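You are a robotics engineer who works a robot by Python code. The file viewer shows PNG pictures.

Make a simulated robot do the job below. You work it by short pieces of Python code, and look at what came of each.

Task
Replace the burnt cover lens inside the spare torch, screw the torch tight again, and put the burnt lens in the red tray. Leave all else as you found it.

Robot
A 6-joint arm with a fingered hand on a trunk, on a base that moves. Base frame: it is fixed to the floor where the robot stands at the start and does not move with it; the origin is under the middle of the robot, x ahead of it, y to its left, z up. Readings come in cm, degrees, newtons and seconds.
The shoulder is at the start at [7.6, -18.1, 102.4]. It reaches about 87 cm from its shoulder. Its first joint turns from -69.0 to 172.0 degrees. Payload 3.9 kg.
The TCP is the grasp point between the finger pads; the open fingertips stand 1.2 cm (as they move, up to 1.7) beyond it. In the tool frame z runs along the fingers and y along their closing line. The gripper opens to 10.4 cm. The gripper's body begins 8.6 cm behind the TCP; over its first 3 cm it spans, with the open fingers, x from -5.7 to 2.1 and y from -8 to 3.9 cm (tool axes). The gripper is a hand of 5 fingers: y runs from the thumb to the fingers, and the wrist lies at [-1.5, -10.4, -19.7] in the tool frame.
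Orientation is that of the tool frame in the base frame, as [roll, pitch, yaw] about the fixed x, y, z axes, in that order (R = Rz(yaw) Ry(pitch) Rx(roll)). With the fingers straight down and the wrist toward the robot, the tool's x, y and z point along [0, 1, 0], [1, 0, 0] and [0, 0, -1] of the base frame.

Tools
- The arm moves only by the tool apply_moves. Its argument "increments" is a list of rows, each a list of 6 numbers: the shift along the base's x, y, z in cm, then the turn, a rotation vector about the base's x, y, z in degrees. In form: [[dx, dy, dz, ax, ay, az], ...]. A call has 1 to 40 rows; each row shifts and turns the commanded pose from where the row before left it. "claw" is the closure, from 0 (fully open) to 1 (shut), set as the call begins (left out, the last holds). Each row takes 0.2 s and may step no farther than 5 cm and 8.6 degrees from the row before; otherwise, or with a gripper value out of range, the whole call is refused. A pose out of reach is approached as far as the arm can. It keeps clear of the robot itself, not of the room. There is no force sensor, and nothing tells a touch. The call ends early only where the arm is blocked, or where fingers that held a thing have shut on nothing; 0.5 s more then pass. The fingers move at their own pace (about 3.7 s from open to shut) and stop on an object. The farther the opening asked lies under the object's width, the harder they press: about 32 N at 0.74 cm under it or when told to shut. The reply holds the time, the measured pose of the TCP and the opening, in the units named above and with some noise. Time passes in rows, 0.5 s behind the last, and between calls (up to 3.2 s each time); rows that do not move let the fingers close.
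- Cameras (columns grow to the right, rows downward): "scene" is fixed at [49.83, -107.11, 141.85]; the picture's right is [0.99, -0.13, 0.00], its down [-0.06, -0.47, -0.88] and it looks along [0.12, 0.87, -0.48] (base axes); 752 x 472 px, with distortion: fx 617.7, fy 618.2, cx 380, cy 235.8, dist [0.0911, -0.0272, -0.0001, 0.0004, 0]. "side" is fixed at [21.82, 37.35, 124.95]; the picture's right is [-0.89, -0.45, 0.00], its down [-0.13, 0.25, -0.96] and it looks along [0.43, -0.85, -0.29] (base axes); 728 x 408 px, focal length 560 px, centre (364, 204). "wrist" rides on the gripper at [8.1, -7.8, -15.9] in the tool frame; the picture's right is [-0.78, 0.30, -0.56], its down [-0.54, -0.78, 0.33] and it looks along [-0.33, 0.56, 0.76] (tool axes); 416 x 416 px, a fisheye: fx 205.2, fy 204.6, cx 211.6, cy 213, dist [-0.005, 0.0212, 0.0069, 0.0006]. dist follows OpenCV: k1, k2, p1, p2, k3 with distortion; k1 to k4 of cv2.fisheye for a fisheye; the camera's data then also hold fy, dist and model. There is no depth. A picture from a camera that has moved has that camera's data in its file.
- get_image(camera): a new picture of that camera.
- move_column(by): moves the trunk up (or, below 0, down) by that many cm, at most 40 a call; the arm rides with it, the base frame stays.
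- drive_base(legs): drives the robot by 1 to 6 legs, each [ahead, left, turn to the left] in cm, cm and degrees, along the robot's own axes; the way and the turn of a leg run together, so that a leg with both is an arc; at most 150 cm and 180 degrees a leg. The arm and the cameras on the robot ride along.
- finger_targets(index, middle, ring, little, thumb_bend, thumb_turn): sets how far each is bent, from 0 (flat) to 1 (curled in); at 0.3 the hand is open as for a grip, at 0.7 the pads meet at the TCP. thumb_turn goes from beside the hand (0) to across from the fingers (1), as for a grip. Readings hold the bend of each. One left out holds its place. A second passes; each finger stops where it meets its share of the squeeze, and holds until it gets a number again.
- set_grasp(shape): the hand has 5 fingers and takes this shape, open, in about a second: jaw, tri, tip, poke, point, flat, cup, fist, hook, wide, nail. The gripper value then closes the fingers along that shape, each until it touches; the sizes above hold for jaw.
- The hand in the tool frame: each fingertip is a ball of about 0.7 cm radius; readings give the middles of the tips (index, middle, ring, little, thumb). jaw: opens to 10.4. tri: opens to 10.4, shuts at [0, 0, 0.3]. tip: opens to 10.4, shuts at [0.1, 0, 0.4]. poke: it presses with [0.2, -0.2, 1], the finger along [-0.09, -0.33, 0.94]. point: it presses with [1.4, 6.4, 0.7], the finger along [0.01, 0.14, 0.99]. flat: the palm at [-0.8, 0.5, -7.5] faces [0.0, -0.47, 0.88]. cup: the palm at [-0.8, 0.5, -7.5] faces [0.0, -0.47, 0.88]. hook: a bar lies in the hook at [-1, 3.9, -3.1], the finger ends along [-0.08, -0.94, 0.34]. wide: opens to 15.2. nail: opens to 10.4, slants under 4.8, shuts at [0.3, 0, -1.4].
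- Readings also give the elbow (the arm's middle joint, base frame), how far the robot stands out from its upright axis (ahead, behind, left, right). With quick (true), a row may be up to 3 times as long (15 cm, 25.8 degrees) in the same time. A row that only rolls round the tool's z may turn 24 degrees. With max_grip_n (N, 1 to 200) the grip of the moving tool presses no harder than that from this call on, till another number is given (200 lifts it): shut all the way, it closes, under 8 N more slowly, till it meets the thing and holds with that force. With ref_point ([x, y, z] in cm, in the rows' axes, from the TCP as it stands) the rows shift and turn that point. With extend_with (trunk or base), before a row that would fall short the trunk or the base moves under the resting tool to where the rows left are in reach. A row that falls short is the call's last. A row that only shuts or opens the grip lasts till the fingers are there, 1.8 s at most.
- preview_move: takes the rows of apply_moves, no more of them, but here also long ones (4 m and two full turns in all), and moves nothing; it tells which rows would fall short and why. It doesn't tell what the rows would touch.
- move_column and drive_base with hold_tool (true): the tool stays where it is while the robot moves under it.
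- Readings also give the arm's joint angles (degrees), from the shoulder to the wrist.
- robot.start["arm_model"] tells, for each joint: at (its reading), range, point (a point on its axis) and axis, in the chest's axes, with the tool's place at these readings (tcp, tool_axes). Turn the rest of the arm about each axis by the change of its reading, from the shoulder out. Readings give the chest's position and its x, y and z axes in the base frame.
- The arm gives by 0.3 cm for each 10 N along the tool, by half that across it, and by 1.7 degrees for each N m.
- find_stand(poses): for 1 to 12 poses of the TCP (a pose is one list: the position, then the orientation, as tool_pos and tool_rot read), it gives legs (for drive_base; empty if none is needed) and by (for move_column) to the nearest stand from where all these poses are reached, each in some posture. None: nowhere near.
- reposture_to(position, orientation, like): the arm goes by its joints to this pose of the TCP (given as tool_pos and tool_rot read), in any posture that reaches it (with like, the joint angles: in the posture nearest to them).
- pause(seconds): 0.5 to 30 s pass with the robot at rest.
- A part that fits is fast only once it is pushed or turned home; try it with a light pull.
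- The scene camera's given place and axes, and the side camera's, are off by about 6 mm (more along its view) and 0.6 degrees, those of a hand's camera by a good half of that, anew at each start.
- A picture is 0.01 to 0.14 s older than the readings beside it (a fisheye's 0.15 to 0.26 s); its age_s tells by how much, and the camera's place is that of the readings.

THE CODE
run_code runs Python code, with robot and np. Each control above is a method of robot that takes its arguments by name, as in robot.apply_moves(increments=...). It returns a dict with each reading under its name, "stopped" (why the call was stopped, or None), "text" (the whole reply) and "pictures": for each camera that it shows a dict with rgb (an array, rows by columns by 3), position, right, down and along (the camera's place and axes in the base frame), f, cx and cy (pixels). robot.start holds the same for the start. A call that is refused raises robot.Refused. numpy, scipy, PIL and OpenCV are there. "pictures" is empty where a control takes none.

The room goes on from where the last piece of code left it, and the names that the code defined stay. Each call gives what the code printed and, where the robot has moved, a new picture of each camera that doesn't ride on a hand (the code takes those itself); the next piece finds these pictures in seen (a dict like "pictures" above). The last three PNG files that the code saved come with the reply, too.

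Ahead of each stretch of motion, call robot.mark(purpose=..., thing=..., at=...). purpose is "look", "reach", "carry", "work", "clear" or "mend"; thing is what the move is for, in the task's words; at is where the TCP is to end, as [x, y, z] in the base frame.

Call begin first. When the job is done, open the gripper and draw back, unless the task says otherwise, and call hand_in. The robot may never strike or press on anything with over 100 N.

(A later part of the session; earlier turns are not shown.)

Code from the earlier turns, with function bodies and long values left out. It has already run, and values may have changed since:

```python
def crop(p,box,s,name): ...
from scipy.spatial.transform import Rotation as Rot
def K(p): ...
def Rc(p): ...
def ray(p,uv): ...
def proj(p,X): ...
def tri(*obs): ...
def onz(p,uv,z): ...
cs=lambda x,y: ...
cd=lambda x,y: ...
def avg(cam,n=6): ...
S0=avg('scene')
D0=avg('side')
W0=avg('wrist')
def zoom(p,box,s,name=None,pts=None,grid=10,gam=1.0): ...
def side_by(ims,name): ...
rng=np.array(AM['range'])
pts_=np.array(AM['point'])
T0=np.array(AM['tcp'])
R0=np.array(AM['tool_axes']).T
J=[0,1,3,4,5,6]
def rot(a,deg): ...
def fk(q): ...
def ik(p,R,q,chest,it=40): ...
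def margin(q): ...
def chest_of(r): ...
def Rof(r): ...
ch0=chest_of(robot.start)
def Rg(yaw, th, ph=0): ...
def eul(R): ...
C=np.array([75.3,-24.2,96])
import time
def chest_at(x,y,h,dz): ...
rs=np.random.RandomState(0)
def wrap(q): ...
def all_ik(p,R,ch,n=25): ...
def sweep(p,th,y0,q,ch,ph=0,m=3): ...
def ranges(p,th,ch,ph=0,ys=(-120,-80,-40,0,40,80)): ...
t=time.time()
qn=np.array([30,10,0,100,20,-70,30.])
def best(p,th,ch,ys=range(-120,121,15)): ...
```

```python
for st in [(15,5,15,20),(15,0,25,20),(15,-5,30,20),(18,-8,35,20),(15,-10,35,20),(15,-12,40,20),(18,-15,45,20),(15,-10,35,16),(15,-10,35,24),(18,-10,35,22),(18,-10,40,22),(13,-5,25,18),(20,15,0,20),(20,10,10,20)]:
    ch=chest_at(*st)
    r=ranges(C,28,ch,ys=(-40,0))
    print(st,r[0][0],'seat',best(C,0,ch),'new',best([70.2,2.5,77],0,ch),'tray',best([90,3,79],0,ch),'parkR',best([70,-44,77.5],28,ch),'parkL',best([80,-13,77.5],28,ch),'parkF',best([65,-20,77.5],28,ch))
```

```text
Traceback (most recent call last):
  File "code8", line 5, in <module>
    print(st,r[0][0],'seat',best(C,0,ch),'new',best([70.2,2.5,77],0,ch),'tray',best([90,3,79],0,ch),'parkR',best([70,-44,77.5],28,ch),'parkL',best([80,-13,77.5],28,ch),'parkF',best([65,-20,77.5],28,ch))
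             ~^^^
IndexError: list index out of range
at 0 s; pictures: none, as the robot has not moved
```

```python
def ikm(p,R,ch):
    for s in ([30,10,0,100,20,-70,30.],[50,20,0,70,50,-80,-10],[50,-5,0,70,-40,-80,100],[20,0,0,70,0,-40,0]):
        q,ok=ik(p,R,s,ch,50);q=wrap(q)
        if ok and q[5]<0 and q[3]>0 and abs(q[1])<90 and abs(q[4])<130: return q
    return None
def best(p,th,ch,ys=range(-130,131,10)):
    o=[]
    for y in ys:
        q=ikm(p,Rg(y,th),ch)
        if q is not None and margin(q)>4 and q[5]<-10 and q[3]>20:o.append(y)
    return (min(o),max(o),len(o)) if o else None
for st in [(15,5,15,20),(15,0,25,20),(15,-5,30,20),(18,-8,35,20),(15,-10,35,20),(15,-12,40,20),(18,-15,45,20),(15,-10,35,16),(15,-10,35,24),(18,-10,35,22),(18,-10,40,22),(13,-5,25,18),(20,15,0,20),(20,10,10,20)]:
    ch=chest_at(*st)
    print(st,best(C,28,ch),'seat',best(C,0,ch),'new',best([70.2,2.5,77],0,ch),'tray',best([90,3,79],0,ch),'parkR',best([70,-44,77.5],28,ch),'parkL',best([80,-13,77.5],28,ch),'parkF',best([65,-20,77.5],28,ch))
```

```text
(15, 5, 15, 20) (-90, 60, 9) seat (-40, 90, 11) new (0, 110, 12) tray (-40, 60, 11) parkR (-130, 10, 13) parkL (-130, 50, 19) parkF (-130, 80, 22)
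(15, 0, 25, 20) (50, 70, 3) seat (-40, 110, 4) new (-90, 120, 22) tray (-50, 70, 13) parkR (-130, 30, 5) parkL (-130, 60, 20) parkF (-110, 100, 18)
(15, -5, 30, 20) (-70, 80, 3) seat (-40, 120, 3) new (-80, 130, 22) tray (-50, 80, 14) parkR None parkL (-130, 70, 21) parkF (-110, 100, 17)
(18, -8, 35, 20) (90, 100, 2) seat None new (-70, 130, 21) tray (-60, 100, 17) parkR (70, 90, 3) parkL (-110, 100, 22) parkF (-110, 120, 16)
(15, -10, 35, 20) (80, 90, 2) seat (120, 130, 2) new (-80, 130, 22) tray (-40, 80, 13) parkR (60, 70, 2) parkL (-120, 80, 21) parkF (-100, 110, 17)
(15, -12, 40, 20) (90, 100, 2) seat None new (-70, 130, 21) tray (-40, 80, 13) parkR (-130, 80, 5) parkL (-110, 90, 21) parkF (-100, 120, 15)
(18, -15, 45, 20) (120, 120, 1) seat None new (-60, 130, 20) tray (-60, 100, 17) parkR (100, 130, 4) parkL (-100, 110, 22) parkF (-100, 130, 15)
(15, -10, 35, 16) (80, 90, 2) seat (120, 130, 2) new (-70, 120, 20) tray (-50, 90, 15) parkR (70, 90, 3) parkL (-110, 90, 21) parkF (-100, 110, 13)
(15, -10, 35, 24) (-70, 90, 4) seat (110, 130, 3) new (-90, 130, 23) tray (-30, 70, 11) parkR (-110, 50, 4) parkL (-120, 70, 20) parkF (-110, 110, 23)
(18, -10, 35, 22) (90, 100, 2) seat (130, 130, 1) new (-80, 130, 18) tray (-50, 90, 15) parkR (70, 100, 4) parkL (-120, 90, 22) parkF (-110, 120, 20)
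(18, -10, 40, 22) (100, 110, 2) seat None new (-70, 130, 21) tray (-60, 100, 17) parkR (-130, 110, 6) parkL (-110, 100, 22) parkF (-100, 130, 16)
(13, -5, 25, 18) (-70, 70, 6) seat (-20, 100, 6) new (-90, 120, 15) tray (-30, 60, 10) parkR (-130, 40, 6) parkL (-130, 60, 20) parkF (-110, 90, 21)
(20, 15, 0, 20) (-120, 40, 17) seat (-70, 70, 15) new (10, 90, 9) tray (-60, 60, 13) parkR (-130, -10, 13) parkL (-130, 40, 18) parkF (-130, 70, 21)
(20, 10, 10, 20) (-90, 50, 6) seat (-40, 90, 7) new (10, 100, 10) tray (-70, 80, 16) parkR (-130, 0, 10) parkL (-130, 60, 20) parkF (-130, 80, 22)
at 0 s; pictures: none, as the robot has not moved
```

```python
robot.mark(purpose='reach',thing='nozzle cap of the spare torch',at=[75.3,-24.2,96.0])
r=robot.move_column(by=20,hold_tool=True)
print(r['text'])
```

```text
clock: 1.4
tool_pos: [29.57, -41.28, 113.75]
tool_rot: [-179.9, -0.1, 90.1]
opening: 10.39
shape: jaw
bend: [0.3, 0.3, 0.3, 0.3, 0.3, 0.97]
fingertips: [[0.63, 5.81, 0.34], [-1.07, 5.94, 0.37], [-2.77, 5.87, -0.04], [-4.24, 5.66, -1.91], [0.0, -5.89, 0.18]]
joint angles: [82.6, 98.0, 0.0, 122.3, 114.0, -112.1, 34.7]
elbow: [4.41, -50.91, 107.07]
out of reach, approached as far as the arm can: row 1
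trunk travel left (down, up): [-14.7, 31.0]
robot x, y, heading: [-0.1, -0.0, 0.0]
stands out: [37.2, 28.4, 28.4, 58.5]
chest position: [3.66, -0.4, 103.54]
chest axes: [[0.9685, 0.0009, -0.2491], [0.0, 1.0, 0.0038], [0.2491, -0.0037, 0.9685]]
at 1 s; pictures: scene, side
```

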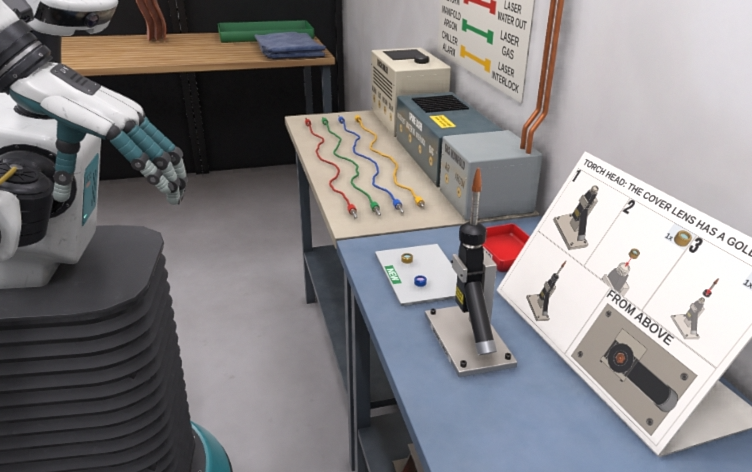

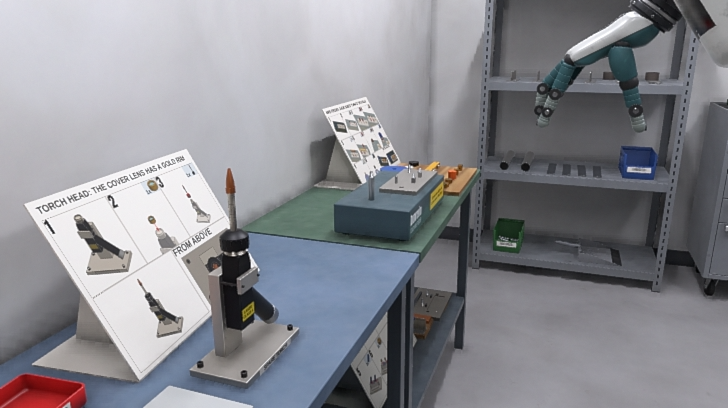

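```python
r=robot.move_column(by=20)
print(r['text'])
```

```text
clock: 4.4
tool_pos: [29.55, -41.46, 133.75]
tool_rot: [-179.9, -0.2, 90.2]
opening: 10.4
shape: jaw
bend: [0.3, 0.3, 0.3, 0.3, 0.3, 0.97]
fingertips: [[0.63, 5.81, 0.34], [-1.07, 5.94, 0.37], [-2.77, 5.87, -0.04], [-4.24, 5.66, -1.91], [0.0, -5.89, 0.18]]
joint angles: [49.7, 112.4, 0.0, 120.4, 114.7, -88.5, 27.8]
elbow: [-5.18, -48.77, 134.79]
trunk travel left (down, up): [-34.7, 11.0]
robot x, y, heading: [-0.1, -0.0, 0.0]
stands out: [37.1, 28.4, 28.4, 57.0]
chest position: [-2.07, -0.38, 124.25]
chest axes: [[0.9994, 0.0002, -0.0336], [-0.0001, 1.0, 0.0041], [0.0336, -0.0041, 0.9994]]
at 4 s; pictures: scene, side
```

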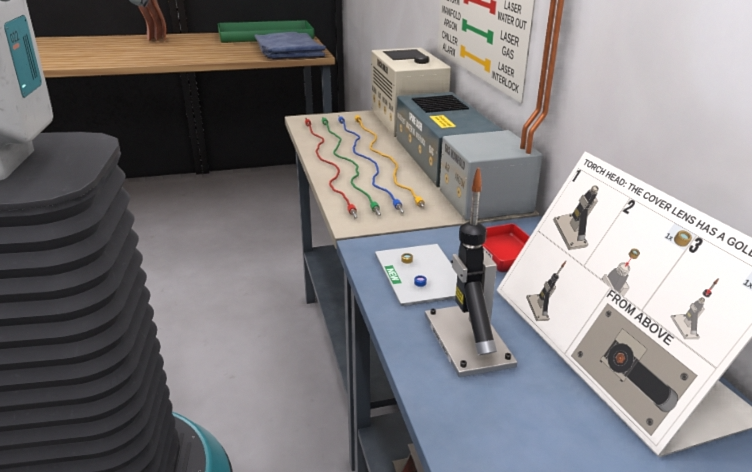

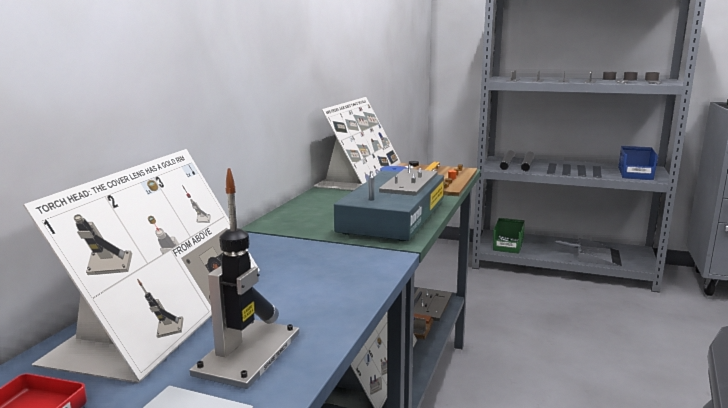

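```python
W1=avg('wrist');W1['r']=r
W0['r']=robot.start
ch0=chest_of(r)
x,Rx,_,_=fk(np.array(r['joint angles']));print(ch0[0]+ch0[1]@x)
for st in [(22,-2,10,0),(22,-5,10,0),(22,0,5,0),(22,3,0,0),(20,-6,12,0),(22,-8,15,0)]:
    ch=chest_at(*st)
    print(st,best(C,28,ch),'seat',best(C,0,ch),'new',best([70.2,2.5,77],0,ch),'tray',best([90,3,79],0,ch),'parkR',best([70,-44,77.5],28,ch),'parkF',best([65,-20,77.5],28,ch))
ch=chest_at(22,-4,10,0)
for y in range(-120,71,10):
    q=ikm(C,Rg(y,28),ch); 
    if q is not None: print(y,q.round(),(ch[0]+ch[1]@fk(q)[2][2]).round(),(ch[0]+ch[1]@fk(q)[2][4]).round())
```

```text
[ 29.34 -40.92 134.11]
(22, -2, 10, 0) (-110, 60, 18) seat (-60, 80, 15) new (60, 130, 8) tray (-10, 40, 6) parkR (-130, 40, 18) parkF (-130, 80, 22)
(22, -5, 10, 0) (-110, 60, 18) seat (-60, 80, 15) new (80, 130, 6) tray (10, 30, 3) parkR (-130, 50, 19) parkF (-60, 80, 15)
(22, 0, 5, 0) (-120, 50, 18) seat (-70, 70, 15) new (70, 130, 7) tray (0, 30, 4) parkR (-130, 20, 16) parkF (-130, 70, 18)
(22, 3, 0, 0) (-120, 50, 18) seat (-80, 70, 16) new (70, 130, 7) tray None parkR (-130, 10, 15) parkF (-90, 70, 17)
(20, -6, 12, 0) (-110, 60, 18) seat (-60, 80, 15) new (70, 130, 7) tray None parkR (-130, 40, 18) parkF (-130, 80, 17)
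(22, -8, 15, 0) (-100, 60, 17) seat (-60, 90, 16) new (70, 130, 7) tray (0, 40, 5) parkR (-130, 60, 20) parkF (-60, 80, 15)
-120 [  33.  -12.    0.   85.  -61. -114.  118.] [ 45. -12.  98.] [ 71. -10. 113.]
-110 [  29.  -12.    0.   91.  -61. -108.  109.] [ 43. -12.  97.] [ 69. -11. 113.]
-100 [  26.  -12.    0.   98.  -58. -103.  100.] [ 41. -12.  96.] [ 67. -12. 113.]
-90 [ 23. -11.   0. 103. -53. -98.  91.] [ 40. -13.  95.] [ 65. -14. 113.]
-80 [ 20. -10.   0. 109. -47. -95.  82.] [ 39. -14.  94.] [ 63. -16. 113.]
-70 [ 18.  -6.   0. 114. -38. -93.  74.] [ 38. -16.  93.] [ 62. -18. 113.]
-60 [ 16.  -2.   0. 118. -28. -93.  68.] [ 37. -19.  93.] [ 61. -20. 113.]
-50 [ 14.   4.   0. 121. -16. -92.  64.] [ 37. -22.  93.] [ 60. -23. 113.]
-40 [ 12.  12.   0. 123.  -3. -91.  61.] [ 37. -27.  93.] [ 60. -26. 113.]
-30 [ 10.  20.   0. 124.  11. -87.  59.] [ 36. -31.  94.] [ 61. -28. 113.]
-20 [  9.  29.   0. 124.  24. -82.  56.] [ 36. -36.  96.] [ 62. -31. 113.]
-10 [  9.  36.   0. 122.  37. -77.  50.] [ 36. -40.  98.] [ 63. -33. 113.]
0 [ 10.  41.   0. 119.  49. -73.  41.] [ 37. -42. 100.] [ 65. -35. 113.]
10 [ 13.  44.   0. 115.  60. -74.  29.] [ 38. -43. 101.] [ 67. -36. 113.]
20 [ 17.  44.   0. 109.  68. -77.  17.] [ 40. -42. 102.] [ 69. -38. 113.]
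30 [ 22.  42.   0. 103.  75. -84.   6.] [ 42. -41. 102.] [ 72. -39. 113.]
40 [ 28.  39.   0.  96.  78. -92.  -5.] [ 44. -40. 102.] [ 74. -39. 113.]
50 [  34.   36.    0.   89.   79. -100.  -15.] [ 47. -38. 103.] [ 77. -39. 113.]
60 [  39.   32.    0.   82.   78. -109.  -24.] [ 49. -36. 104.] [ 79. -39. 113.]
70 [  45.   28.    0.   74.   75. -117.  -34.] [ 51. -33. 105.] [ 82. -38. 113.]
at 4 s; pictures: none, as the robot has not moved
```

```python
r=robot.drive_base(legs=[[22.9,-3.2,11]])
print(r['text'])
W2=avg('wrist');W2['r']=r
ch=chest_of(r);qc=np.array(r['joint angles'])
def fkw(q,ch):
    x,Rx,P_,_=fk(q);return ch[0]+ch[1]@x,ch[1]@Rx,(ch[1]@P_.T).T+ch[0]
for p,y,th in [((64,-26,114),-20,20),((64,-26,114),-40,28),((62,-26,110),-40,28),((60,-26,106),-40,28),((62,-24,106),-70,28),((64,-22,104),-100,28),((64,-30,114),0,28)]:
    q=ikm(p,Rg(y,th),ch);print(p,y,None if q is None else q.round())
    if q is not None: print('   ',[tuple(fkw(qc+(q-qc)*s,ch)[0].round().astype(int).tolist()) for s in np.linspace(0,1,8)])
zoom(W2,(0,0,416,416),3,'a.png',grid=50)
```

```text
clock: 7.0
tool_pos: [59.85, -36.04, 133.89]
tool_rot: [-179.8, -0.2, 100.9]
opening: 10.4
shape: jaw
bend: [0.3, 0.3, 0.3, 0.3, 0.3, 0.97]
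fingertips: [[0.63, 5.81, 0.34], [-1.07, 5.94, 0.37], [-2.77, 5.87, -0.04], [-4.24, 5.66, -1.91], [0.0, -5.89, 0.18]]
joint angles: [49.5, 112.7, 0.0, 120.3, 114.9, -88.2, 27.7]
elbow: [26.84, -49.57, 134.96]
trunk travel left (down, up): [-34.6, 11.1]
robot x, y, heading: [23.49, -1.12, 10.8]
stands out: [37.1, 32.6, 28.4, 56.9]
chest position: [21.12, -1.77, 124.33]
chest axes: [[0.9813, 0.1896, -0.0341], [-0.1896, 0.9819, 0.004], [0.0342, 0.0026, 0.9994]]
(64, -26, 114) -20 None
(64, -26, 114) -40 None
(62, -26, 110) -40 None
(60, -26, 106) -40 None
(62, -24, 106) -70 [  20.   -8.    0.  146.  -47. -119.   50.]
    [(60, -36, 134), (67, -36, 129), (72, -34, 125), (75, -31, 122), (76, -29, 118), (74, -27, 115), (69, -26, 111), (62, -24, 106)]
(64, -22, 104) -100 [  21.  -22.    0.  126.  -74. -108.   76.]
    [(60, -36, 134), (69, -37, 130), (76, -36, 126), (80, -34, 121), (81, -31, 117), (79, -29, 111), (73, -26, 107), (64, -22, 104)]
(64, -30, 114) 0 None
at 7 s; pictures: scene, side, a.png
```

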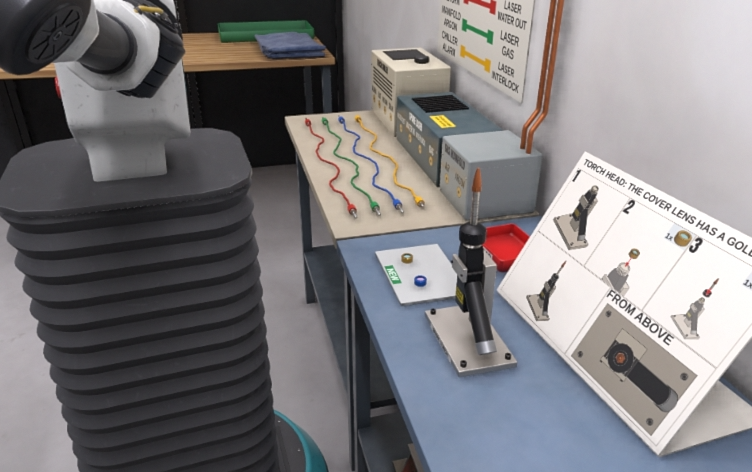

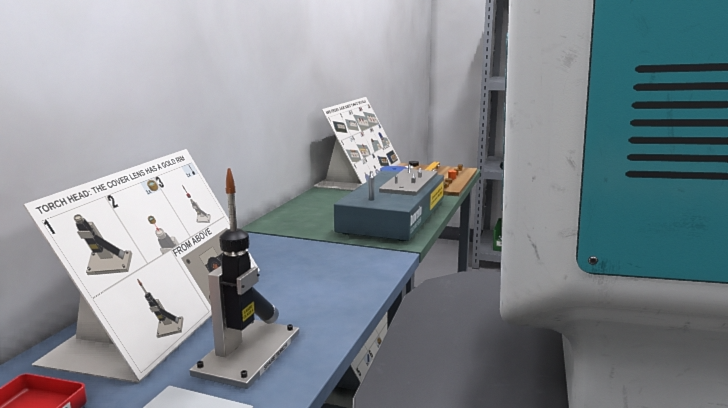

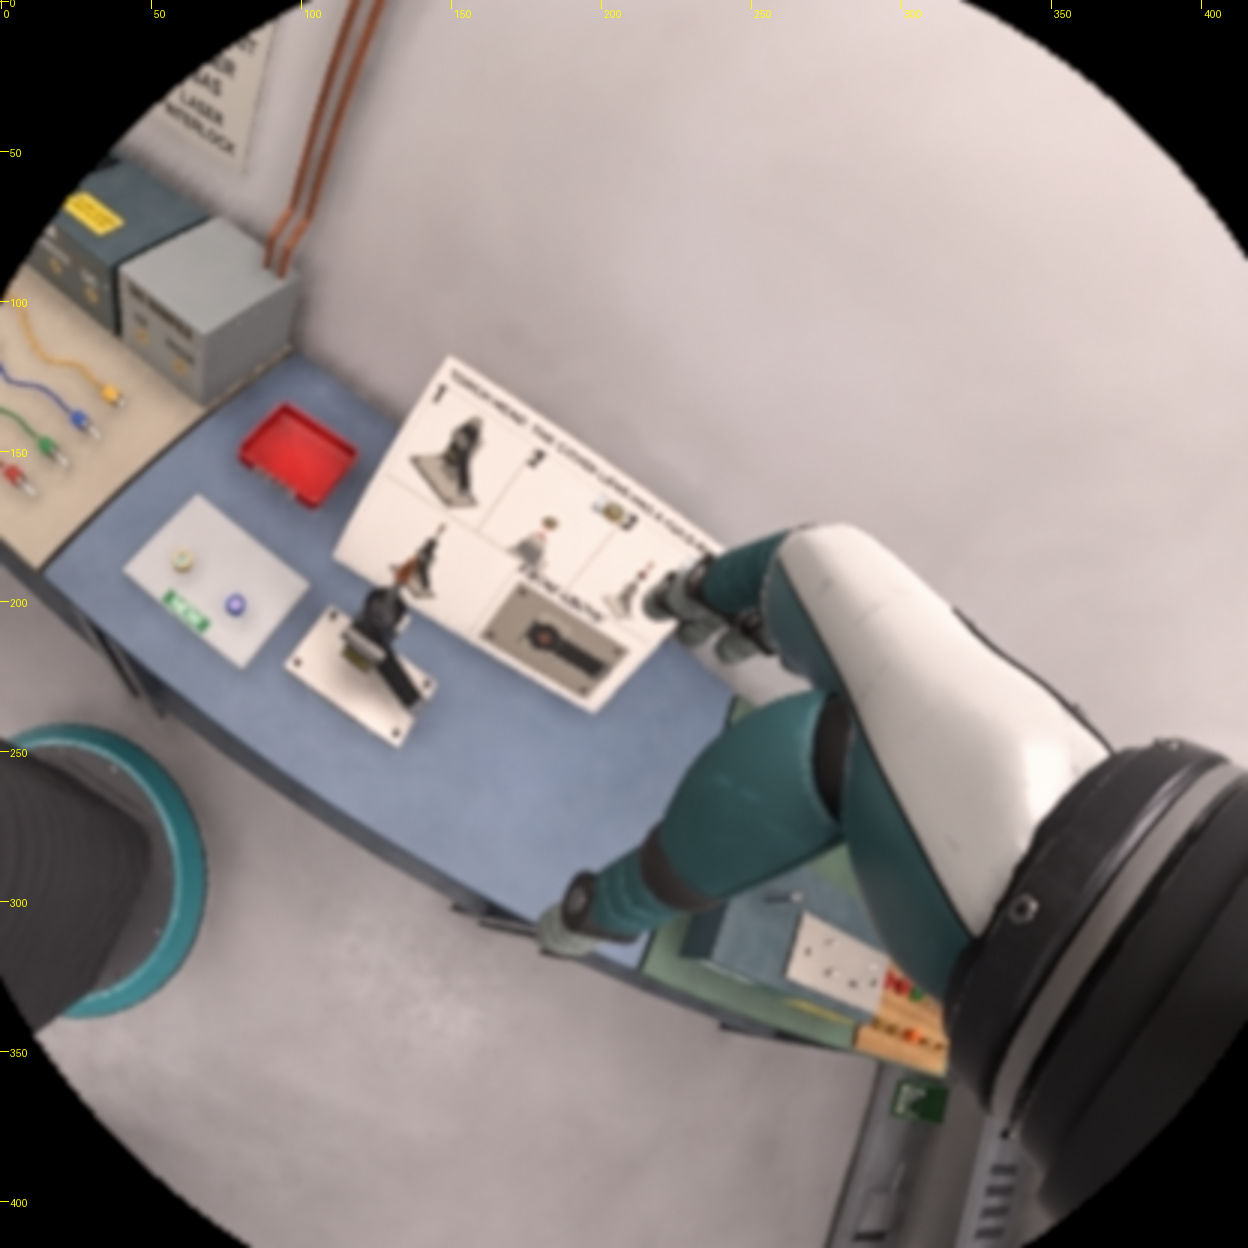

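```python
handpts=np.array([[x,y,z] for x in(-5.8,2.4) for y in(-6.8,0,7.4) for z in(1.1,-6)]+[[-1.5,-10.4,-19.7],[8.1,-7.8,-15.9]])
def clear_torch(p,R):
    W=p+handpts@R.T; d=np.c_[W[:,0]-75.3,W[:,1]+24.2,np.maximum(W[:,2]-107,0)]; return np.linalg.norm(d,axis=1).min()
pre=C+np.array([-7,1.2,3.]);qpre=ikm(pre,Rg(-100,28),ch);print(qpre.round(),margin(qpre))
res=[]
for i in range(2500):
    s=rs.uniform(.4,1); q=qc+(qpre-qc)*s+rs.randn(7)*[8,8,0,12,12,10,12]
    if margin(q)<5 or q[1]>65: continue
    path=[fkw(qc+(q-qc)*s,ch) for s in np.linspace(0,1,9)]
    cl=min(clear_torch(p,R) for p,R,_ in path)
    if cl<9: continue
    L=sum(np.linalg.norm(path[i+1][0]-path[i][0])+.2*np.degrees(Rot.from_matrix(path[i+1][1]@path[i][1].T).magnitude()) for i in range(8))+np.linalg.norm(path[-1][0]-pre)+.2*np.degrees(Rot.from_matrix(path[-1][1]@Rg(-100,28).T).magnitude())
    res.append((L,cl,q,path[-1][0],eul(path[-1][1])))
res.sort(key=lambda a:a[0])
for a in res[:10]:print(round(a[0]),round(a[1],1),a[2].round(),a[3].round(),a[4].round())
print(eul(Rg(-100,28)))
```

```text
[  18.  -14.    0.  117.  -63. -107.   88.] 7.903681377459691
65 9.4 [  35.   63.    0.  130.   62. -107.   47.] [ 72. -29. 116.] [-180.   -3.   89.]
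68 9.9 [  36.   59.    0.  127.   57. -103.   44.] [ 75. -29. 117.] [174.  -6.  90.]
68 12.9 [  32.   63.    0.  137.   42. -104.   65.] [ 74. -30. 121.] [164. -11.  71.]
70 11.3 [  35.   52.    0.  132.   43. -105.   66.] [ 76. -27. 119.] [170. -21.  71.]
70 11.5 [ 36.  58.   0. 131.  55. -99.  65.] [ 76. -26. 120.] [172. -22.  78.]
70 14.3 [  30.   65.    0.  133.   33. -108.   52.] [ 73. -36. 120.] [161.   4.  68.]
71 11.4 [  41.   56.    0.  128.   60. -103.   62.] [ 75. -25. 120.] [176. -23.  80.]
71 11.4 [  30.   60.    0.  126.   36. -109.   61.] [ 75. -37. 117.] [171.  -6.  59.]
72 11.1 [  32.   65.    0.  116.   58. -101.   51.] [ 76. -36. 114.] [-176.   -9.   72.]
72 10.1 [  37.   54.    0.  122.   42. -105.   57.] [ 78. -33. 117.] [173. -15.  68.]
[180. -28. -10.]
at 7 s; pictures: none, as the robot has not moved
```

```python
def follow(poses,q,ch):
    out=[]
    for p,R in poses:
        q,ok=ik(p,R,q,ch);out.append(q.copy())
        if not ok: print('IK fail')
    return np.array(out)
def lat(yaw): return rot([0,0,1],yaw)@np.array([0,1.,0])
for p,y,th in [((66,-38,104),-10,15),((66,-36,104),-20,20),((64,-36,102),-25,25),((62,-35,102),-30,20),((68,-38,104),-10,25),((62,-36,100),-30,28)]:
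    q=ikm(p,Rg(y,th),ch);print(p,y,None if q is None else q.round())
    if q is not None:
        path=[fkw(qc+(q-qc)*s,ch) for s in np.linspace(0,1,8)]
        print('   ',[tuple(a[0].round().astype(int).tolist()) for a in path],min(clear_torch(a[0],a[1]) for a in path))
        ps=[(np.array(p)+(pre-p)*s,Rg(y+(-100-y)*s,th+(28-th)*s)) for s in np.linspace(0,1,10)]
        Q=follow(ps,q,ch);print('   ',Q.min(0).round(),Q.max(0).round(),[round(clear_torch(*a),1) for a in ps])
```

```text
(66, -38, 104) -10 None
(66, -36, 104) -20 None
(64, -36, 102) -25 None
(62, -35, 102) -30 None
(68, -38, 104) -10 None
(62, -36, 100) -30 None
at 7 s; pictures: none, as the robot has not moved
```

```python
from scipy.spatial.transform import Slerp
def interp(p0,R0_,p1,R1_,n):
    sl=Slerp([0,1],Rot.from_matrix([R0_,R1_]));return [(np.array(p0)+(np.array(p1)-p0)*s,sl(s).as_matrix()) for s in np.linspace(0,1,n+1)[1:]]
print([q.round() for q in all_ik((64,-36,102),Rg(-25,25),ch,60)])
res=[]
t=time.time()
for i in range(1500):
    p=np.array([rs.uniform(52,70),rs.uniform(-34,-8),rs.uniform(98,114)]);y=rs.uniform(-110,20);th=rs.uniform(10,45)
    q=ikm(p,Rg(y,th),ch)
    if q is None or margin(q)<5 or q[1]>70: continue
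    path=[fkw(qc+(q-qc)*s,ch) for s in np.linspace(0,1,13)]
    cl=min(clear_torch(p_,R) for p_,R,_ in path)
    if cl<7: continue
    L=sum(np.linalg.norm(path[i+1][0]-path[i][0])+.2*np.degrees(Rot.from_matrix(path[i+1][1]@path[i][1].T).magnitude()) for i in range(12))+np.linalg.norm(path[-1][0]-pre)+.2*np.degrees(Rot.from_matrix(path[-1][1]@Rg(-100,28).T).magnitude())
    ps=interp(p,Rg(y,th),pre,Rg(-100,28),8)
    res.append((L,cl,q,p,(round(y),round(th)),round(min(margin(a) for a in follow(ps,q,ch))),round(min(clear_torch(*a) for a in ps),1)))
res.sort(key=lambda a:a[0])
for a in res[:15]:print(round(a[0]),round(a[1],1),a[2].round(),a[3].round(),a[4:])
print(time.time()-t)
```

```text
[]
30.71799635887146
at 7 s; pictures: none, as the robot has not moved
```

```python
from scipy.optimize import minimize,least_squares
pre=C+np.array([-8,1.4,3.]);qpre=ikm(pre,Rg(-100,28),ch);print(qpre,clear_torch(pre,Rg(-100,28)))
def mk(v):
    qa=np.zeros(7);qb=np.zeros(7);qa[J]=v[:6];qb[J]=v[6:]
    return [qc+(qa-qc)*s for s in np.linspace(0,1,6)[:-1]]+[(1-s)**2*qa+2*s*(1-s)*qb+s*s*qpre for s in np.linspace(0,1,14)]
def cost(v):
    Q=mk(v);pa=[fkw(q,ch) for q in Q]
    L=sum(np.linalg.norm(pa[i+1][0]-pa[i][0])+.2*np.degrees(np.arccos(np.clip((np.trace(pa[i+1][1]@pa[i][1].T)-1)/2,-1,1))) for i in range(len(Q)-1))
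    return L+sum(max(0,5.5-margin(q))**2 for q in Q)+3*sum(max(0,6-clear_torch(a[0],a[1]))**2 for a in pa[:-1])+max(0,v[1]-62)**2+max(0,119-pa[5][0][2])**2
qa=np.array([35,60,0,130,55,-103,50.]);o=minimize(cost,np.r_[qa[J],((qa+qpre)/2)[J]],method='BFGS',options=dict(maxiter=60))
Qin=mk(o.x)
for q in Qin:
    a=fkw(q,ch);print(q.round(),a[0].round(1),eul(a[1]).round(),round(clear_torch(a[0],a[1]),1),a[2][2].round())
```

```text
[  16.43  -16.05    0.    119.2   -64.64 -106.36   87.29] 5.486086492293513
[ 50. 113.   0. 120. 115. -88.  28.] [ 59.7 -35.6 134.2] [-180.    0.  101.] 28.6 [ 27. -50. 135.]
[ 47. 103.   0. 123. 102. -92.  34.] [ 63.3 -35.7 130.6] [-179.    2.   98.] 24.3 [ 31. -51. 132.]
[ 44.  92.   0. 126.  89. -96.  40.] [ 66.6 -34.9 127.3] [179.   3.  94.] 20.8 [ 36. -51. 127.]
[  41.   82.    0.  129.   76. -100.   46.] [ 69.3 -33.4 124.3] [176.   2.  89.] 18.1 [ 39. -50. 123.]
[  38.   72.    0.  132.   63. -104.   52.] [ 71.3 -31.6 121.7] [173.  -1.  84.] 14.9 [ 42. -48. 118.]
[  35.   62.    0.  135.   50. -108.   58.] [ 72.6 -29.5 119.4] [170.  -6.  77.] 12.1 [ 45. -45. 113.]
[  33.   51.    0.  137.   32. -108.   60.] [ 74.5 -28.3 119.5] [162. -14.  71.] 11.5 [ 46. -41. 108.]
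[  32.   40.    0.  138.   15. -109.   62.] [ 75.2 -27.8 119.2] [158. -23.  64.] 10.8 [ 47. -37. 104.]
[  30.   30.    0.  139.    0. -109.   64.] [ 74.9 -27.7 118.4] [157. -31.  55.] 9.1 [ 47. -32. 101.]
[  29.   22.    0.  139.  -13. -109.   67.] [ 74.  -27.9 117. ] [159. -38.  45.] 8.3 [ 47. -27.  98.]
[  27.   14.    0.  139.  -25. -110.   69.] [ 72.7 -28.  115.2] [164. -42.  33.] 8.3 [ 46. -23.  97.]
[  26.    7.    0.  138.  -35. -110.   71.] [ 71.2 -27.9 113.2] [170. -44.  21.] 7.9 [ 45. -19.  95.]
[  24.    1.    0.  137.  -44. -109.   73.] [ 69.7 -27.6 111.1] [176. -44.  10.] 6.6 [ 44. -16.  95.]
[  23.   -4.    0.  135.  -52. -109.   76.] [ 68.3 -27.  109.1] [179. -42.   1.] 6.0 [ 42. -13.  95.]
[  22.   -8.    0.  133.  -57. -109.   78.] [ 67.3 -26.3 107.2] [-179.  -39.   -5.] 6.0 [ 41. -11.  94.]
[  20.  -12.    0.  130.  -61. -108.   80.] [ 66.7 -25.5 105.4] [-178.  -37.   -8.] 6.3 [40. -9. 94.]
[  19.  -14.    0.  127.  -64. -108.   83.] [ 66.5 -24.6 103.5] [-179.  -34.  -10.] 6.3 [39. -8. 94.]
[  18.  -15.    0.  123.  -65. -107.   85.] [ 66.7 -23.7 101.4] [-179.  -31.  -11.] 6.0 [38. -8. 94.]
[  16.  -16.    0.  119.  -65. -106.   87.] [ 67.3 -22.8  99. ] [-180.  -28.  -10.] 5.5 [37. -7. 94.]
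at 7 s; pictures: none, as the robot has not moved
```

```python
def fs(p,R): return robot.find_stand(poses=[list(map(float,p))+list(map(float,eul(R)))])['text'].replace('\n',' ')
for y in (-110,-100,-80,-70,-60,-50,-40,-20,0,50,60):
    q=ikm(C,Rg(y,28),ch);print(y,fs(C,Rg(y,28)),q.round(),fkw(q,ch)[2][2].round(),len(all_ik(C,Rg(y,28),ch,40)))
print('pre',fs(pre,Rg(-100,28)))
for z in (100,104,108): print(z,[onz(S0,uv,z).round() for uv in [(250,165),(238,187),(232,133),(210,127),(15,207),(0,190)]],[onz(D0,uv,z).round() for uv in [(425,282),(400,305),(355,400)]])
```

```text
-110 legs: [] by: 0.0 [  26.   -7.    0.   97.  -56. -110.  107.] [ 44. -11.  96.] 1
-100 legs: [] by: 0.0 [  23.   -6.    0.  103.  -53. -105.   99.] [ 42. -12.  95.] 1
-80 legs: [] by: 0.0 [ 17.  -2.   0. 113. -40. -98.  83.] [ 39. -15.  93.] 1
-70 legs: [] by: 0.0 [ 15.   2.   0. 118. -31. -97.  77.] [ 38. -18.  93.] 2
-60 legs: [] by: 0.0 [ 12.   8.   0. 122. -20. -95.  73.] [ 38. -21.  93.] 2
-50 legs: [] by: 0.0 [  9.  15.   0. 125.  -7. -93.  71.] [ 37. -26.  93.] 2
-40 legs: [] by: 0.0 [  6.  25.   0. 127.   6. -88.  71.] [ 36. -31.  95.] 3
-20 legs: [] by: 0.0 [ -0.  46.   0. 126.  32. -71.  67.] [ 35. -41. 101.] 3
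0 legs: [] by: 0.0 [ -0.  58.   0. 120.  57. -58.  47.] [ 36. -46. 107.] 5
50 legs: [] by: -10.0 [ 30.  43.   0.  90.  86. -97. -16.] [ 46. -38. 104.] 4
60 legs: [] by: -20.0 [  36.   39.    0.   83.   84. -107.  -25.] [ 49. -36. 105.] 3
pre legs: [] by: 10.0
100 [array([ 41.,  -1., 100.]), array([ 39., -10., 100.]), array([ 36.,  17., 100.]), array([ 31.,  22., 100.]), array([  7., -14., 100.]), array([  2.,  -7., 100.])] [array([ 41., -14., 100.]), array([ 41.,  -8., 100.]), array([ 38.,   7., 100.])]
104 [array([ 41., -11., 104.]), array([ 40., -20., 104.]), array([ 37.,   5., 104.]), array([ 33.,   9., 104.]), array([ 11., -23., 104.]), array([  7., -17., 104.])] [array([ 38.,  -6., 104.]), array([ 38.,  -1., 104.]), array([ 35.,  12., 104.])]
108 [array([ 42., -21., 108.]), array([ 41., -29., 108.]), array([ 39.,  -7., 108.]), array([ 35.,  -3., 108.]), array([ 15., -32., 108.]), array([ 11., -26., 108.])] [array([ 35.,   2., 108.]), array([ 35.,   6., 108.]), array([ 33.,  17., 108.])]
at 7 s; pictures: scene, side
```

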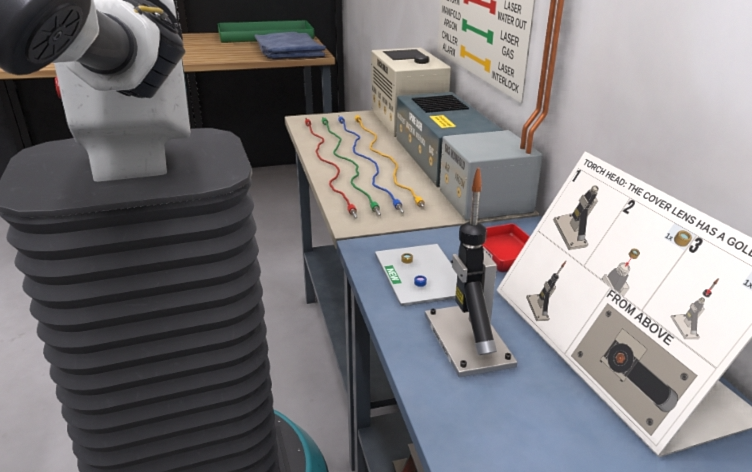

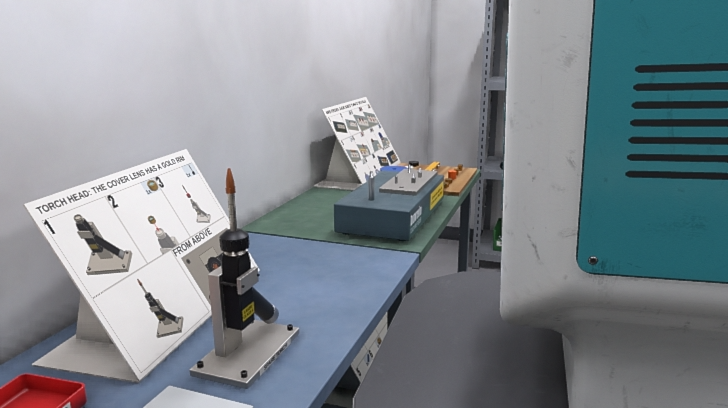

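```python
def rows_of(p,R,poses):
    rows=[]
    for p1,R1 in poses:
        rows.append([float(v) for v in np.r_[np.array(p1)-p,np.degrees(Rot.from_matrix(R1@R.T).as_rotvec())]]);p,R=np.array(p1),R1
    return rows
pc,Rcur=np.array(r['tool_pos']),Rof(r)
for y in (-100,-70,-40,50,60):
    print(y,robot.preview_move(increments=rows_of(pc,Rcur,[(C,Rg(y,28))]))['text'])
def bell(q,chs,base):
    P_=fkw(q,chs)[2]; seg=np.vstack([np.linspace(P_[1],P_[2],10),np.linspace(P_[2],P_[4],10)])
    L=(seg-[base[0],base[1],0])@rot([0,0,1],base[2]); top=101.5+base[3]
    fx=16+np.maximum(top-L[:,2],0)*.15
    dxy=np.hypot(np.maximum(L[:,0]-(fx-5),0),np.maximum(np.abs(L[:,1])-10.5,0))-5
    return np.hypot(np.maximum(dxy,0),np.maximum(L[:,2]-top,0)).min()
for st in [(23.5,-1.1,10.8,0),(23.5,-1.1,10.8,10),(23.5,-1.1,10.8,-10),(19,-2,10.8,0),(16,-2.5,10.8,0),(14,-3,10.8,0),(18,3,10.8,0)]:
    chs=chest_at(*st);o=[]
    for y in range(-130,71,10):
        q=ikm(C,Rg(y,28),chs)
        if q is not None and margin(q)>3:o.append((y,round(bell(q,chs,st))))
    print(st,o)
```

```text
-100 would fall short: row 1 (row 1: the arm can't take that pose from this posture; short by 41.1 cm and 109.0 degrees; another posture of the arm reaches the last pose; with extend_with the robot looks for a place from which the rows are in reach)
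fingertips at the last pose, as now bent (base frame): [[75.0, -29.9, 96.2], [73.5, -29.7, 95.4], [71.9, -29.4, 94.9], [69.7, -28.8, 95.9], [76.5, -18.2, 96.0]]
-70 would fall short: row 1 (row 1: the arm can't take that pose from this posture; short by 41.1 cm and 82.0 degrees; another posture of the arm reaches the last pose; with extend_with the robot looks for a place from which the rows are in reach)
fingertips at the last pose, as now bent (base frame): [[78.0, -29.3, 96.2], [76.6, -29.8, 95.4], [75.0, -30.4, 94.9], [72.9, -31.0, 95.9], [73.4, -18.5, 96.0]]
-40 would fall short: row 1 (row 1: the arm can't take that pose from this posture; short by 41.1 cm and 55.0 degrees; another posture of the arm reaches the last pose; with extend_with the robot looks for a place from which the rows are in reach)
fingertips at the last pose, as now bent (base frame): [[80.2, -27.2, 96.2], [79.4, -28.4, 95.4], [78.3, -29.7, 94.9], [76.7, -31.3, 95.9], [70.9, -20.2, 96.0]]
50 would fall short: row 1 (row 1: the arm can't take that pose from this posture; short by 40.7 cm and 45.0 degrees; another posture of the arm reaches the last pose; with extend_with the robot looks for a place from which the rows are in reach)
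fingertips at the last pose, as now bent (base frame): [[78.5, -19.2, 96.2], [79.7, -20.0, 95.4], [81.0, -21.1, 94.9], [82.6, -22.7, 95.9], [71.5, -28.5, 96.0]]
60 would fall short: row 1 (row 1: the arm can't take that pose from this posture; short by 40.7 cm and 54.0 degrees; another posture of the arm reaches the last pose; with extend_with the robot looks for a place from which the rows are in reach)
fingertips at the last pose, as now bent (base frame): [[77.7, -18.7, 96.2], [79.0, -19.3, 95.4], [80.4, -20.2, 94.9], [82.2, -21.4, 95.9], [72.3, -29.1, 96.0]]
(23.5, -1.1, 10.8, 0) [(-110, 1), (-100, 0), (-90, 0), (-80, 1), (-70, 3), (-60, 6), (-50, 8), (-40, 12), (-30, 15), (-20, 18), (-10, 20), (0, 21), (10, 21), (20, 21), (30, 20), (40, 19), (50, 19), (60, 18)]
(23.5, -1.1, 10.8, 10) [(-120, 0), (-110, 0), (-100, 0), (-90, 0), (-80, 1), (-70, 3), (-60, 5), (-50, 7), (-40, 10), (-30, 12), (-20, 14), (-10, 16), (0, 17), (10, 18), (20, 18), (30, 18), (40, 17), (50, 17), (60, 16), (70, 16)]
(23.5, -1.1, 10.8, -10) [(-40, 14), (-30, 19), (-20, 22), (10, 23), (20, 22), (30, 21), (40, 21), (50, 20)]
(19, -2, 10.8, 0) [(-110, 3), (-100, 2), (-90, 1), (-80, 2), (-70, 3), (-60, 5), (-50, 7), (-40, 10), (-30, 13), (-20, 15), (-10, 17), (0, 18), (10, 18), (20, 18), (30, 18), (40, 18), (50, 18), (60, 18)]
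(16, -2.5, 10.8, 0) [(-120, 7), (-110, 5), (-100, 4), (-90, 3), (-80, 3), (-70, 4), (-60, 5), (-50, 7), (-40, 9), (-30, 12), (-20, 14), (-10, 15), (0, 16), (10, 17), (20, 17), (30, 17), (40, 17), (50, 18), (60, 19)]
(14, -3, 10.8, 0) [(-120, 8), (-110, 6), (-100, 5), (-90, 4), (-80, 4), (-70, 4), (-60, 5), (-50, 7), (-40, 9), (-30, 11), (-20, 13), (-10, 14), (0, 16), (10, 16), (20, 17), (30, 17), (40, 17), (50, 18), (60, 20)]
(18, 3, 10.8, 0) [(-110, 5), (-100, 5), (-90, 5), (-80, 6), (-70, 8), (-60, 10), (-50, 12), (-40, 15), (-30, 17), (-20, 18), (-10, 19), (0, 20), (10, 20), (20, 20), (30, 19), (40, 19), (50, 19), (60, 19)]
at 7 s; pictures: scene, side
```

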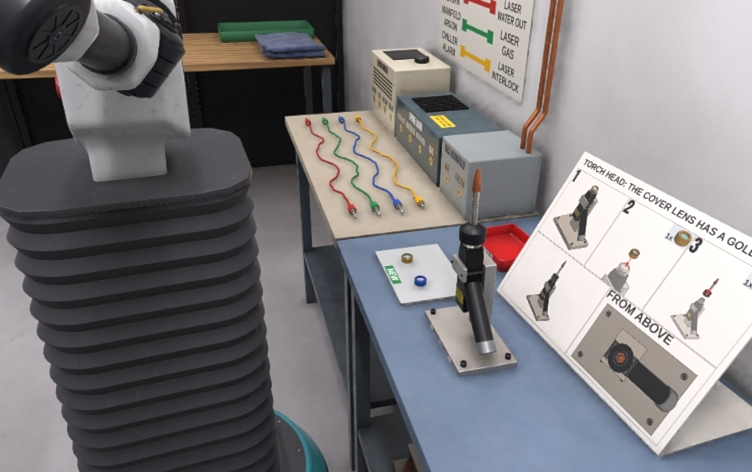

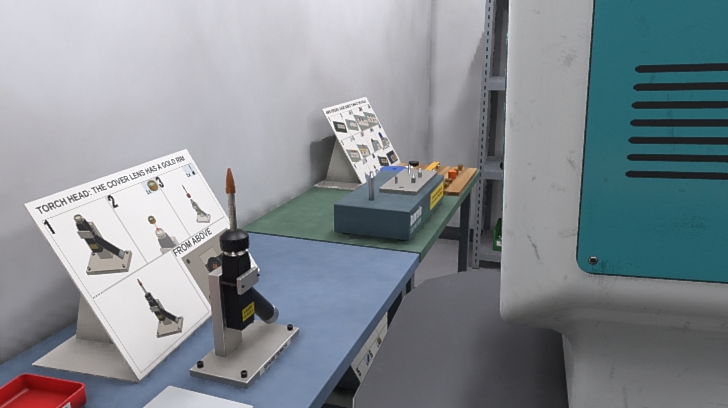

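```python
def listing(p,th,st,ph=0,ys=range(-130,131,10),cl=7):
    chs=chest_at(*st);o=[]
    for y in ys:
        q=ikm(p,Rg(y,th,ph),chs)
        if q is not None and margin(q)>3.5 and bell(q,chs,st)>cl and q[5]<-15 and q[3]>20 and q[1]<70:o.append(y)
    seg=[]
    for y in o:
        if seg and y-seg[-1][1]<=10:seg[-1][1]=y
        else:seg.append([y,y])
    return seg
for st in [(23.5,-1.1,10.8,0),(18,3,10.8,0),(15,5,10.8,0),(12,3,10.8,0),(10,0,10.8,0),(15,10,5,0),(12,3,10.8,-8),(8,0,10.8,-8)]:
    print(st,'cap',listing(C,28,st),'seat',listing(C,0,st),'new',listing([70.2,2.5,77],0,st),'tray',listing([89,2,78.5],0,st),listing([89,2,78.5],0,st,-20),'parkR',listing([70,-44,77.5],28,st),'lift',listing(C+[0,0,4],28,st),listing(C+[0,0,4],0,st))
print(Rg(0,0,-20)[:,2])
```

```text
(23.5, -1.1, 10.8, 0) cap [[-50, 60]] seat [[-20, 90]] new [] tray [[-30, -20], [40, 60]] [[60, 70]] parkR [[-130, 40]] lift [[-50, 60]] [[-20, 80]]
(18, 3, 10.8, 0) cap [[-70, 50]] seat [[-70, 80]] new [[120, 130]] tray [[0, 30]] [[-20, -20], [40, 50]] parkR [[-130, 10]] lift [[-70, 50]] [[-50, 80]]
(15, 5, 10.8, 0) cap [[-120, 50]] seat [[-80, 80]] new [[-100, -100], [100, 120]] tray [] [[-10, 30]] parkR [[-130, -10]] lift [[-110, 50]] [[-70, 80]]
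(12, 3, 10.8, 0) cap [[-130, 40]] seat [[-100, 90]] new [[90, 100]] tray [] [] parkR [[-130, -10]] lift [[-120, 40]] [[-80, 80]]
(10, 0, 10.8, 0) cap [[-130, -90], [-70, 40]] seat [[-110, 80]] new [[80, 90]] tray [] [] parkR [[-130, -10]] lift [[-120, 40]] [[-100, 90]]
(15, 10, 5, 0) cap [[-130, 30]] seat [[-110, 80]] new [[100, 110]] tray [] [[0, 20]] parkR [[-130, -20]] lift [[-120, 40]] [[-90, 70], [90, 90]]
(12, 3, 10.8, -8) cap [[-110, 50]] seat [[-70, 70]] new [[90, 120]] tray [] [[-10, 40]] parkR [[-130, 10]] lift [[-100, 50]] [[-60, 60]]
(8, 0, 10.8, -8) cap [[-130, 30]] seat [[-100, 80]] new [[70, 100]] tray [] [] parkR [[-130, 0]] lift [[-120, 30]] [[-100, 80]]
[ 0.34  0.   -0.94]
at 7 s; pictures: none, as the robot has not moved
```

```python
wl=R0.T@(pts_[5]-T0)
def listing(p,th,st,ph=0,ys=range(-130,131,10),cl=7):
    chs=chest_at(*st);o=[];q=None
    sh=chs[0]+chs[1]@pts_[1]
    for y in ys:
        R=Rg(y,th,ph)
        if np.linalg.norm(np.array(p)+R@wl-sh)>64.7: q=None;continue
        ok=False
        if q is not None: q,ok=ik(p,R,q,chs,10)
        if not ok or q[5]>0: q=ikm(p,R,chs)
        if q is not None and margin(q)>3.5 and bell(q,chs,st)>cl and q[5]<-15 and q[3]>20 and q[1]<72:o.append(y)
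    seg=[]
    for y in o:
        if seg and y-seg[-1][1]<=10:seg[-1][1]=y
        else:seg.append([y,y])
    return seg
t=time.time()
for dz in (0,-6):
 for h in (5,15,25):
  for x in (12,16,20):
   for y in (-4,2,8,14):
    st=(x,y,h,dz)
    n=listing([70.2,2.5,77],0,st)
    if not n: continue
    c=listing(C,28,st)
    if not c or max(b-a for a,b in c)<120: continue
    print(st,'cap',c,'seat',listing(C,0,st),'new',n,'tray',listing([89,2,78.5],0,st),listing([89,2,78.5],0,st,-20),'parkR',listing([70,-43,77.5],28,st))
print(time.time()-t)
```

```text
(12, 8, 5, 0) cap [[-130, 30]] seat [[-110, 70]] new [[80, 100]] tray [] [] parkR [[-120, -20]]
(12, 14, 5, 0) cap [[-130, 20]] seat [[-100, 60]] new [[-90, -90], [70, 100]] tray [] [] parkR [[-110, -40]]
(16, 8, 5, 0) cap [[-130, -110], [-80, 40]] seat [[-90, 80]] new [[100, 120]] tray [] [[0, 30]] parkR [[-130, -10]]
(16, 14, 5, 0) cap [[-130, 30]] seat [[-130, -130], [-110, 80]] new [[-110, -110], [90, 120]] tray [] [[-20, 30]] parkR [[-130, -30]]
(20, 8, 5, 0) cap [[-70, 50]] seat [[-80, 80]] new [[130, 130]] tray [[-20, 30]] [[40, 50]] parkR [[-130, 0]]
(20, 14, 5, 0) cap [[-120, 40]] seat [[-80, 80]] new [[120, 120]] tray [[-30, 40]] [[-40, -40], [30, 50]] parkR [[-130, -20]]
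(12, -4, 15, 0) cap [[-120, -110], [-60, 60]] seat [[-80, 90]] new [[90, 100]] tray [] [] parkR [[-130, 10]]
(12, 2, 15, 0) cap [[-120, 50]] seat [[-80, 90]] new [[-80, -80], [90, 110]] tray [] [] parkR [[-130, 0]]
(12, 8, 15, 0) cap [[-120, 40]] seat [[-90, 90]] new [[-100, -90], [70, 110]] tray [] [[0, 20]] parkR [[-130, -20]]
(12, 14, 15, 0) cap [[-130, 20]] seat [[-120, 70]] new [[-110, -100], [40, 110]] tray [] [[-10, 20]] parkR [[-120, -40]]
(16, 2, 15, 0) cap [[-110, -110], [-90, 60]] seat [[-70, 90]] new [[-100, -100], [110, 130]] tray [] [[30, 40]] parkR [[-130, 10]]
(12, 2, 5, -6) cap [[-120, 40]] seat [[-90, 90]] new [[80, 110]] tray [] [] parkR [[-130, 0]]
(12, 8, 5, -6) cap [[-130, 30]] seat [[-110, 70]] new [[80, 110]] tray [] [[10, 20]] parkR [[-130, -10]]
(12, 14, 5, -6) cap [[-130, 20]] seat [[-110, 60]] new [[-100, -90], [70, 110]] tray [] [[-10, 20]] parkR [[-120, -30]]
(16, 8, 5, -6) cap [[-120, 50]] seat [[-80, 70]] new [[100, 120]] tray [[0, 10]] [[-20, -20], [20, 40]] parkR [[-130, 0]]
(16, 14, 5, -6) cap [[-120, 30]] seat [[-90, 70]] new [[-110, -110], [90, 110]] tray [[-20, 20]] [[-30, -20], [20, 40]] parkR [[-130, -20]]
(12, -4, 15, -6) cap [[-100, 60]] seat [[-60, 80]] new [[90, 120]] tray [] [[10, 30]] parkR [[-130, 30]]
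(12, 2, 15, -6) cap [[-110, 50]] seat [[-70, 80]] new [[-100, -80], [90, 130]] tray [] [[-10, 40]] parkR [[-130, 10]]
(12, 8, 15, -6) cap [[-110, 40]] seat [[-70, 70]] new [[-110, -90], [70, 130]] tray [] [[-20, 40]] parkR [[-130, -10]]
(12, 14, 15, -6) cap [[-120, 30]] seat [[-90, 70]] new [[-100, -100], [30, 120]] tray [[0, 10]] [[-30, 40]] parkR [[-130, -20]]
(16, 2, 15, -6) cap [[-90, 50]] seat [[-40, 80]] new [[110, 110]] tray [[-20, 40]] [[-30, -20], [30, 60]] parkR [[-130, -40], [0, 20]]
17.759699821472168
at 7 s; pictures: none, as the robot has not moved
```

```python
st=(23.5,-1.1,10.8,0)
for y in range(40,181,20):
    print(y,[(q.round(),round(bell(q,ch,st))) for q in all_ik([70.2,2.5,77],Rg(y,0),ch,30) if q[5]<0])
for st in [(23.5,-1.1,25,0),(23.5,-1.1,35,0),(23.5,-1.1,45,0),(14,2,15,0),(14,2,30,0),(15,2,17,0),(15,2,30,0),(16,1,19,0)]:
    print(st,'cap',listing(C,28,st),'seat',listing(C,0,st),'new',listing([70.2,2.5,77],0,st),listing([70.2,2.5,85],0,st),'tray',listing([89,2,78.5],0,st),listing([89,2,78.5],0,st,-20),'parkR',listing([70,-43,77.5],28,st))
```

```text
40 [(array([  8., -22.,   0.,  98.,  -3., -72., -33.]), 0)]
60 [(array([ 13., -16.,   0.,  96.,  11., -82., -49.]), 0)]
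80 [(array([ 18., -12.,   0.,  91.,  22., -92., -64.]), 0)]
100 [(array([  25.,  -10.,    0.,   82.,   28., -101.,  -79.]), 0)]
120 [(array([  32.,  -10.,    0.,   71.,   29., -108.,  -96.]), 2)]
140 [(array([  39.,  -12.,    0.,   58.,   24., -114., -114.]), 5)]
160 []
180 [(array([  52.,  -17.,    0.,   30.,    6., -114., -152.]), 10)]
(23.5, -1.1, 25, 0) cap [[-70, -70], [70, 80]] seat [[-30, -30], [110, 120]] new [] [] tray [[-60, -50], [50, 90]] [[-50, -50], [50, 80]] parkR [[-130, -80], [40, 50]]
(23.5, -1.1, 35, 0) cap [] seat [] new [[60, 130]] [[50, 120]] tray [[-80, -60], [10, 110]] [[-60, -60], [20, 90]] parkR [[-130, -120]]
(23.5, -1.1, 45, 0) cap [] seat [] new [[30, 130]] [[20, 130]] tray [[-100, 120]] [[-70, -60], [-20, 100]] parkR [[130, 130]]
(14, 2, 15, 0) cap [[-110, 60]] seat [[-70, 90]] new [[-90, -90], [100, 120]] [[-100, -100], [100, 110]] tray [] [[0, 30]] parkR [[-130, 0]]
(14, 2, 30, 0) cap [[-80, -80], [50, 70]] seat [[-50, -40], [90, 100]] new [[40, 130]] [[40, 120]] tray [[-20, 40]] [[-30, 50]] parkR [[-130, -70]]
(15, 2, 17, 0) cap [[-110, 60]] seat [[-70, 90]] new [[-100, -100], [110, 130]] [[100, 110]] tray [] [[-10, -10], [20, 40]] parkR [[-130, 10]]
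(15, 2, 30, 0) cap [[-80, -80], [60, 70]] seat [[-50, -40], [100, 110]] new [[40, 130]] [[40, 120]] tray [[-30, 50]] [[-30, -20], [10, 60]] parkR [[-130, -80]]
(16, 1, 19, 0) cap [[-100, -30], [20, 60]] seat [[-60, 90]] new [[-110, -100], [110, 130]] [[100, 110]] tray [[0, 30]] [[-20, -20], [30, 50]] parkR [[-130, -40], [-10, 10]]
at 7 s; pictures: none, as the robot has not moved
```

```python
def ev(p,th,st,ph,ys):
    chs=chest_at(*st);o=[]
    for y in ys:
        q=ikm(p,Rg(y,th,ph),chs)
        if q is not None and margin(q)>3.5:o.append((y,round(bell(q,chs,st),1),round(q[3]),round(q[5]),round(q[1])))
    return np.array(o)
for st in [(14,2,15,0),(15,3,15,0),(16,4,14,0),(15,5,14,0),(14,5,16,0),(15,6,13,0),(16,7,11,0),(16,8,11,0)]:
    a=ev(C,28,st,0,range(-120,71,5));n=ev([70.2,2.5,77],0,st,0,range(60,131,10));t_=ev([90,2,77.5],0,st,-10,range(-10,41,10))
    print(st,'yaw',a[0,0],a[-1,0],'cl',a[:,1].min(),'q5',a[:,3].max(),'q2',a[:,4].max(),'new',n[:,:2].tolist(),'tray q3',t_[:,2].max() if len(t_) else None)
```

```text
(14, 2, 15, 0) yaw -115.0 60.0 cl 7.6 q5 -63.0 q2 53.0 new [[60.0, 2.4], [70.0, 3.6], [80.0, 4.9], [90.0, 6.2], [100.0, 7.6], [110.0, 9.4], [120.0, 11.7]] tray q3 None
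(15, 3, 15, 0) yaw -115.0 60.0 cl 7.8 q5 -59.0 q2 57.0 new [[60.0, 2.5], [70.0, 3.6], [80.0, 4.7], [90.0, 5.7], [100.0, 6.9], [110.0, 8.4], [120.0, 10.1], [130.0, 12.4]] tray q3 15.0
(16, 4, 14, 0) yaw -115.0 60.0 cl 7.6 q5 -58.0 q2 59.0 new [[60.0, 2.3], [70.0, 3.4], [80.0, 4.3], [90.0, 5.3], [100.0, 6.3], [110.0, 7.6], [120.0, 9.0], [130.0, 10.9]] tray q3 29.0
(15, 5, 14, 0) yaw -115.0 55.0 cl 8.4 q5 -59.0 q2 58.0 new [[60.0, 3.2], [70.0, 4.3], [80.0, 5.2], [90.0, 6.2], [100.0, 7.3], [110.0, 8.7], [120.0, 10.3], [130.0, 12.5]] tray q3 18.0
(14, 5, 16, 0) yaw -115.0 55.0 cl 9.4 q5 -54.0 q2 62.0 new [[60.0, 4.5], [70.0, 5.4], [80.0, 6.3], [90.0, 7.3], [100.0, 8.3], [110.0, 9.6], [120.0, 11.2], [130.0, 13.6]] tray q3 None
(15, 6, 13, 0) yaw -120.0 55.0 cl 8.5 q5 -60.0 q2 56.0 new [[60.0, 3.4], [70.0, 4.4], [80.0, 5.4], [90.0, 6.4], [100.0, 7.5], [110.0, 8.9], [120.0, 10.6], [130.0, 12.9]] tray q3 16.0
(16, 7, 11, 0) yaw -120.0 55.0 cl 8.0 q5 -62.0 q2 54.0 new [[60.0, 2.8], [70.0, 3.8], [80.0, 4.7], [90.0, 5.7], [100.0, 6.8], [110.0, 8.2], [120.0, 9.8], [130.0, 11.9]] tray q3 25.0
(16, 8, 11, 0) yaw -120.0 50.0 cl 8.5 q5 -61.0 q2 55.0 new [[60.0, 3.4], [70.0, 4.4], [80.0, 5.2], [90.0, 6.1], [100.0, 7.1], [110.0, 8.4], [120.0, 9.9], [130.0, 11.8]] tray q3 27.0
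at 7 s; pictures: none, as the robot has not moved
```

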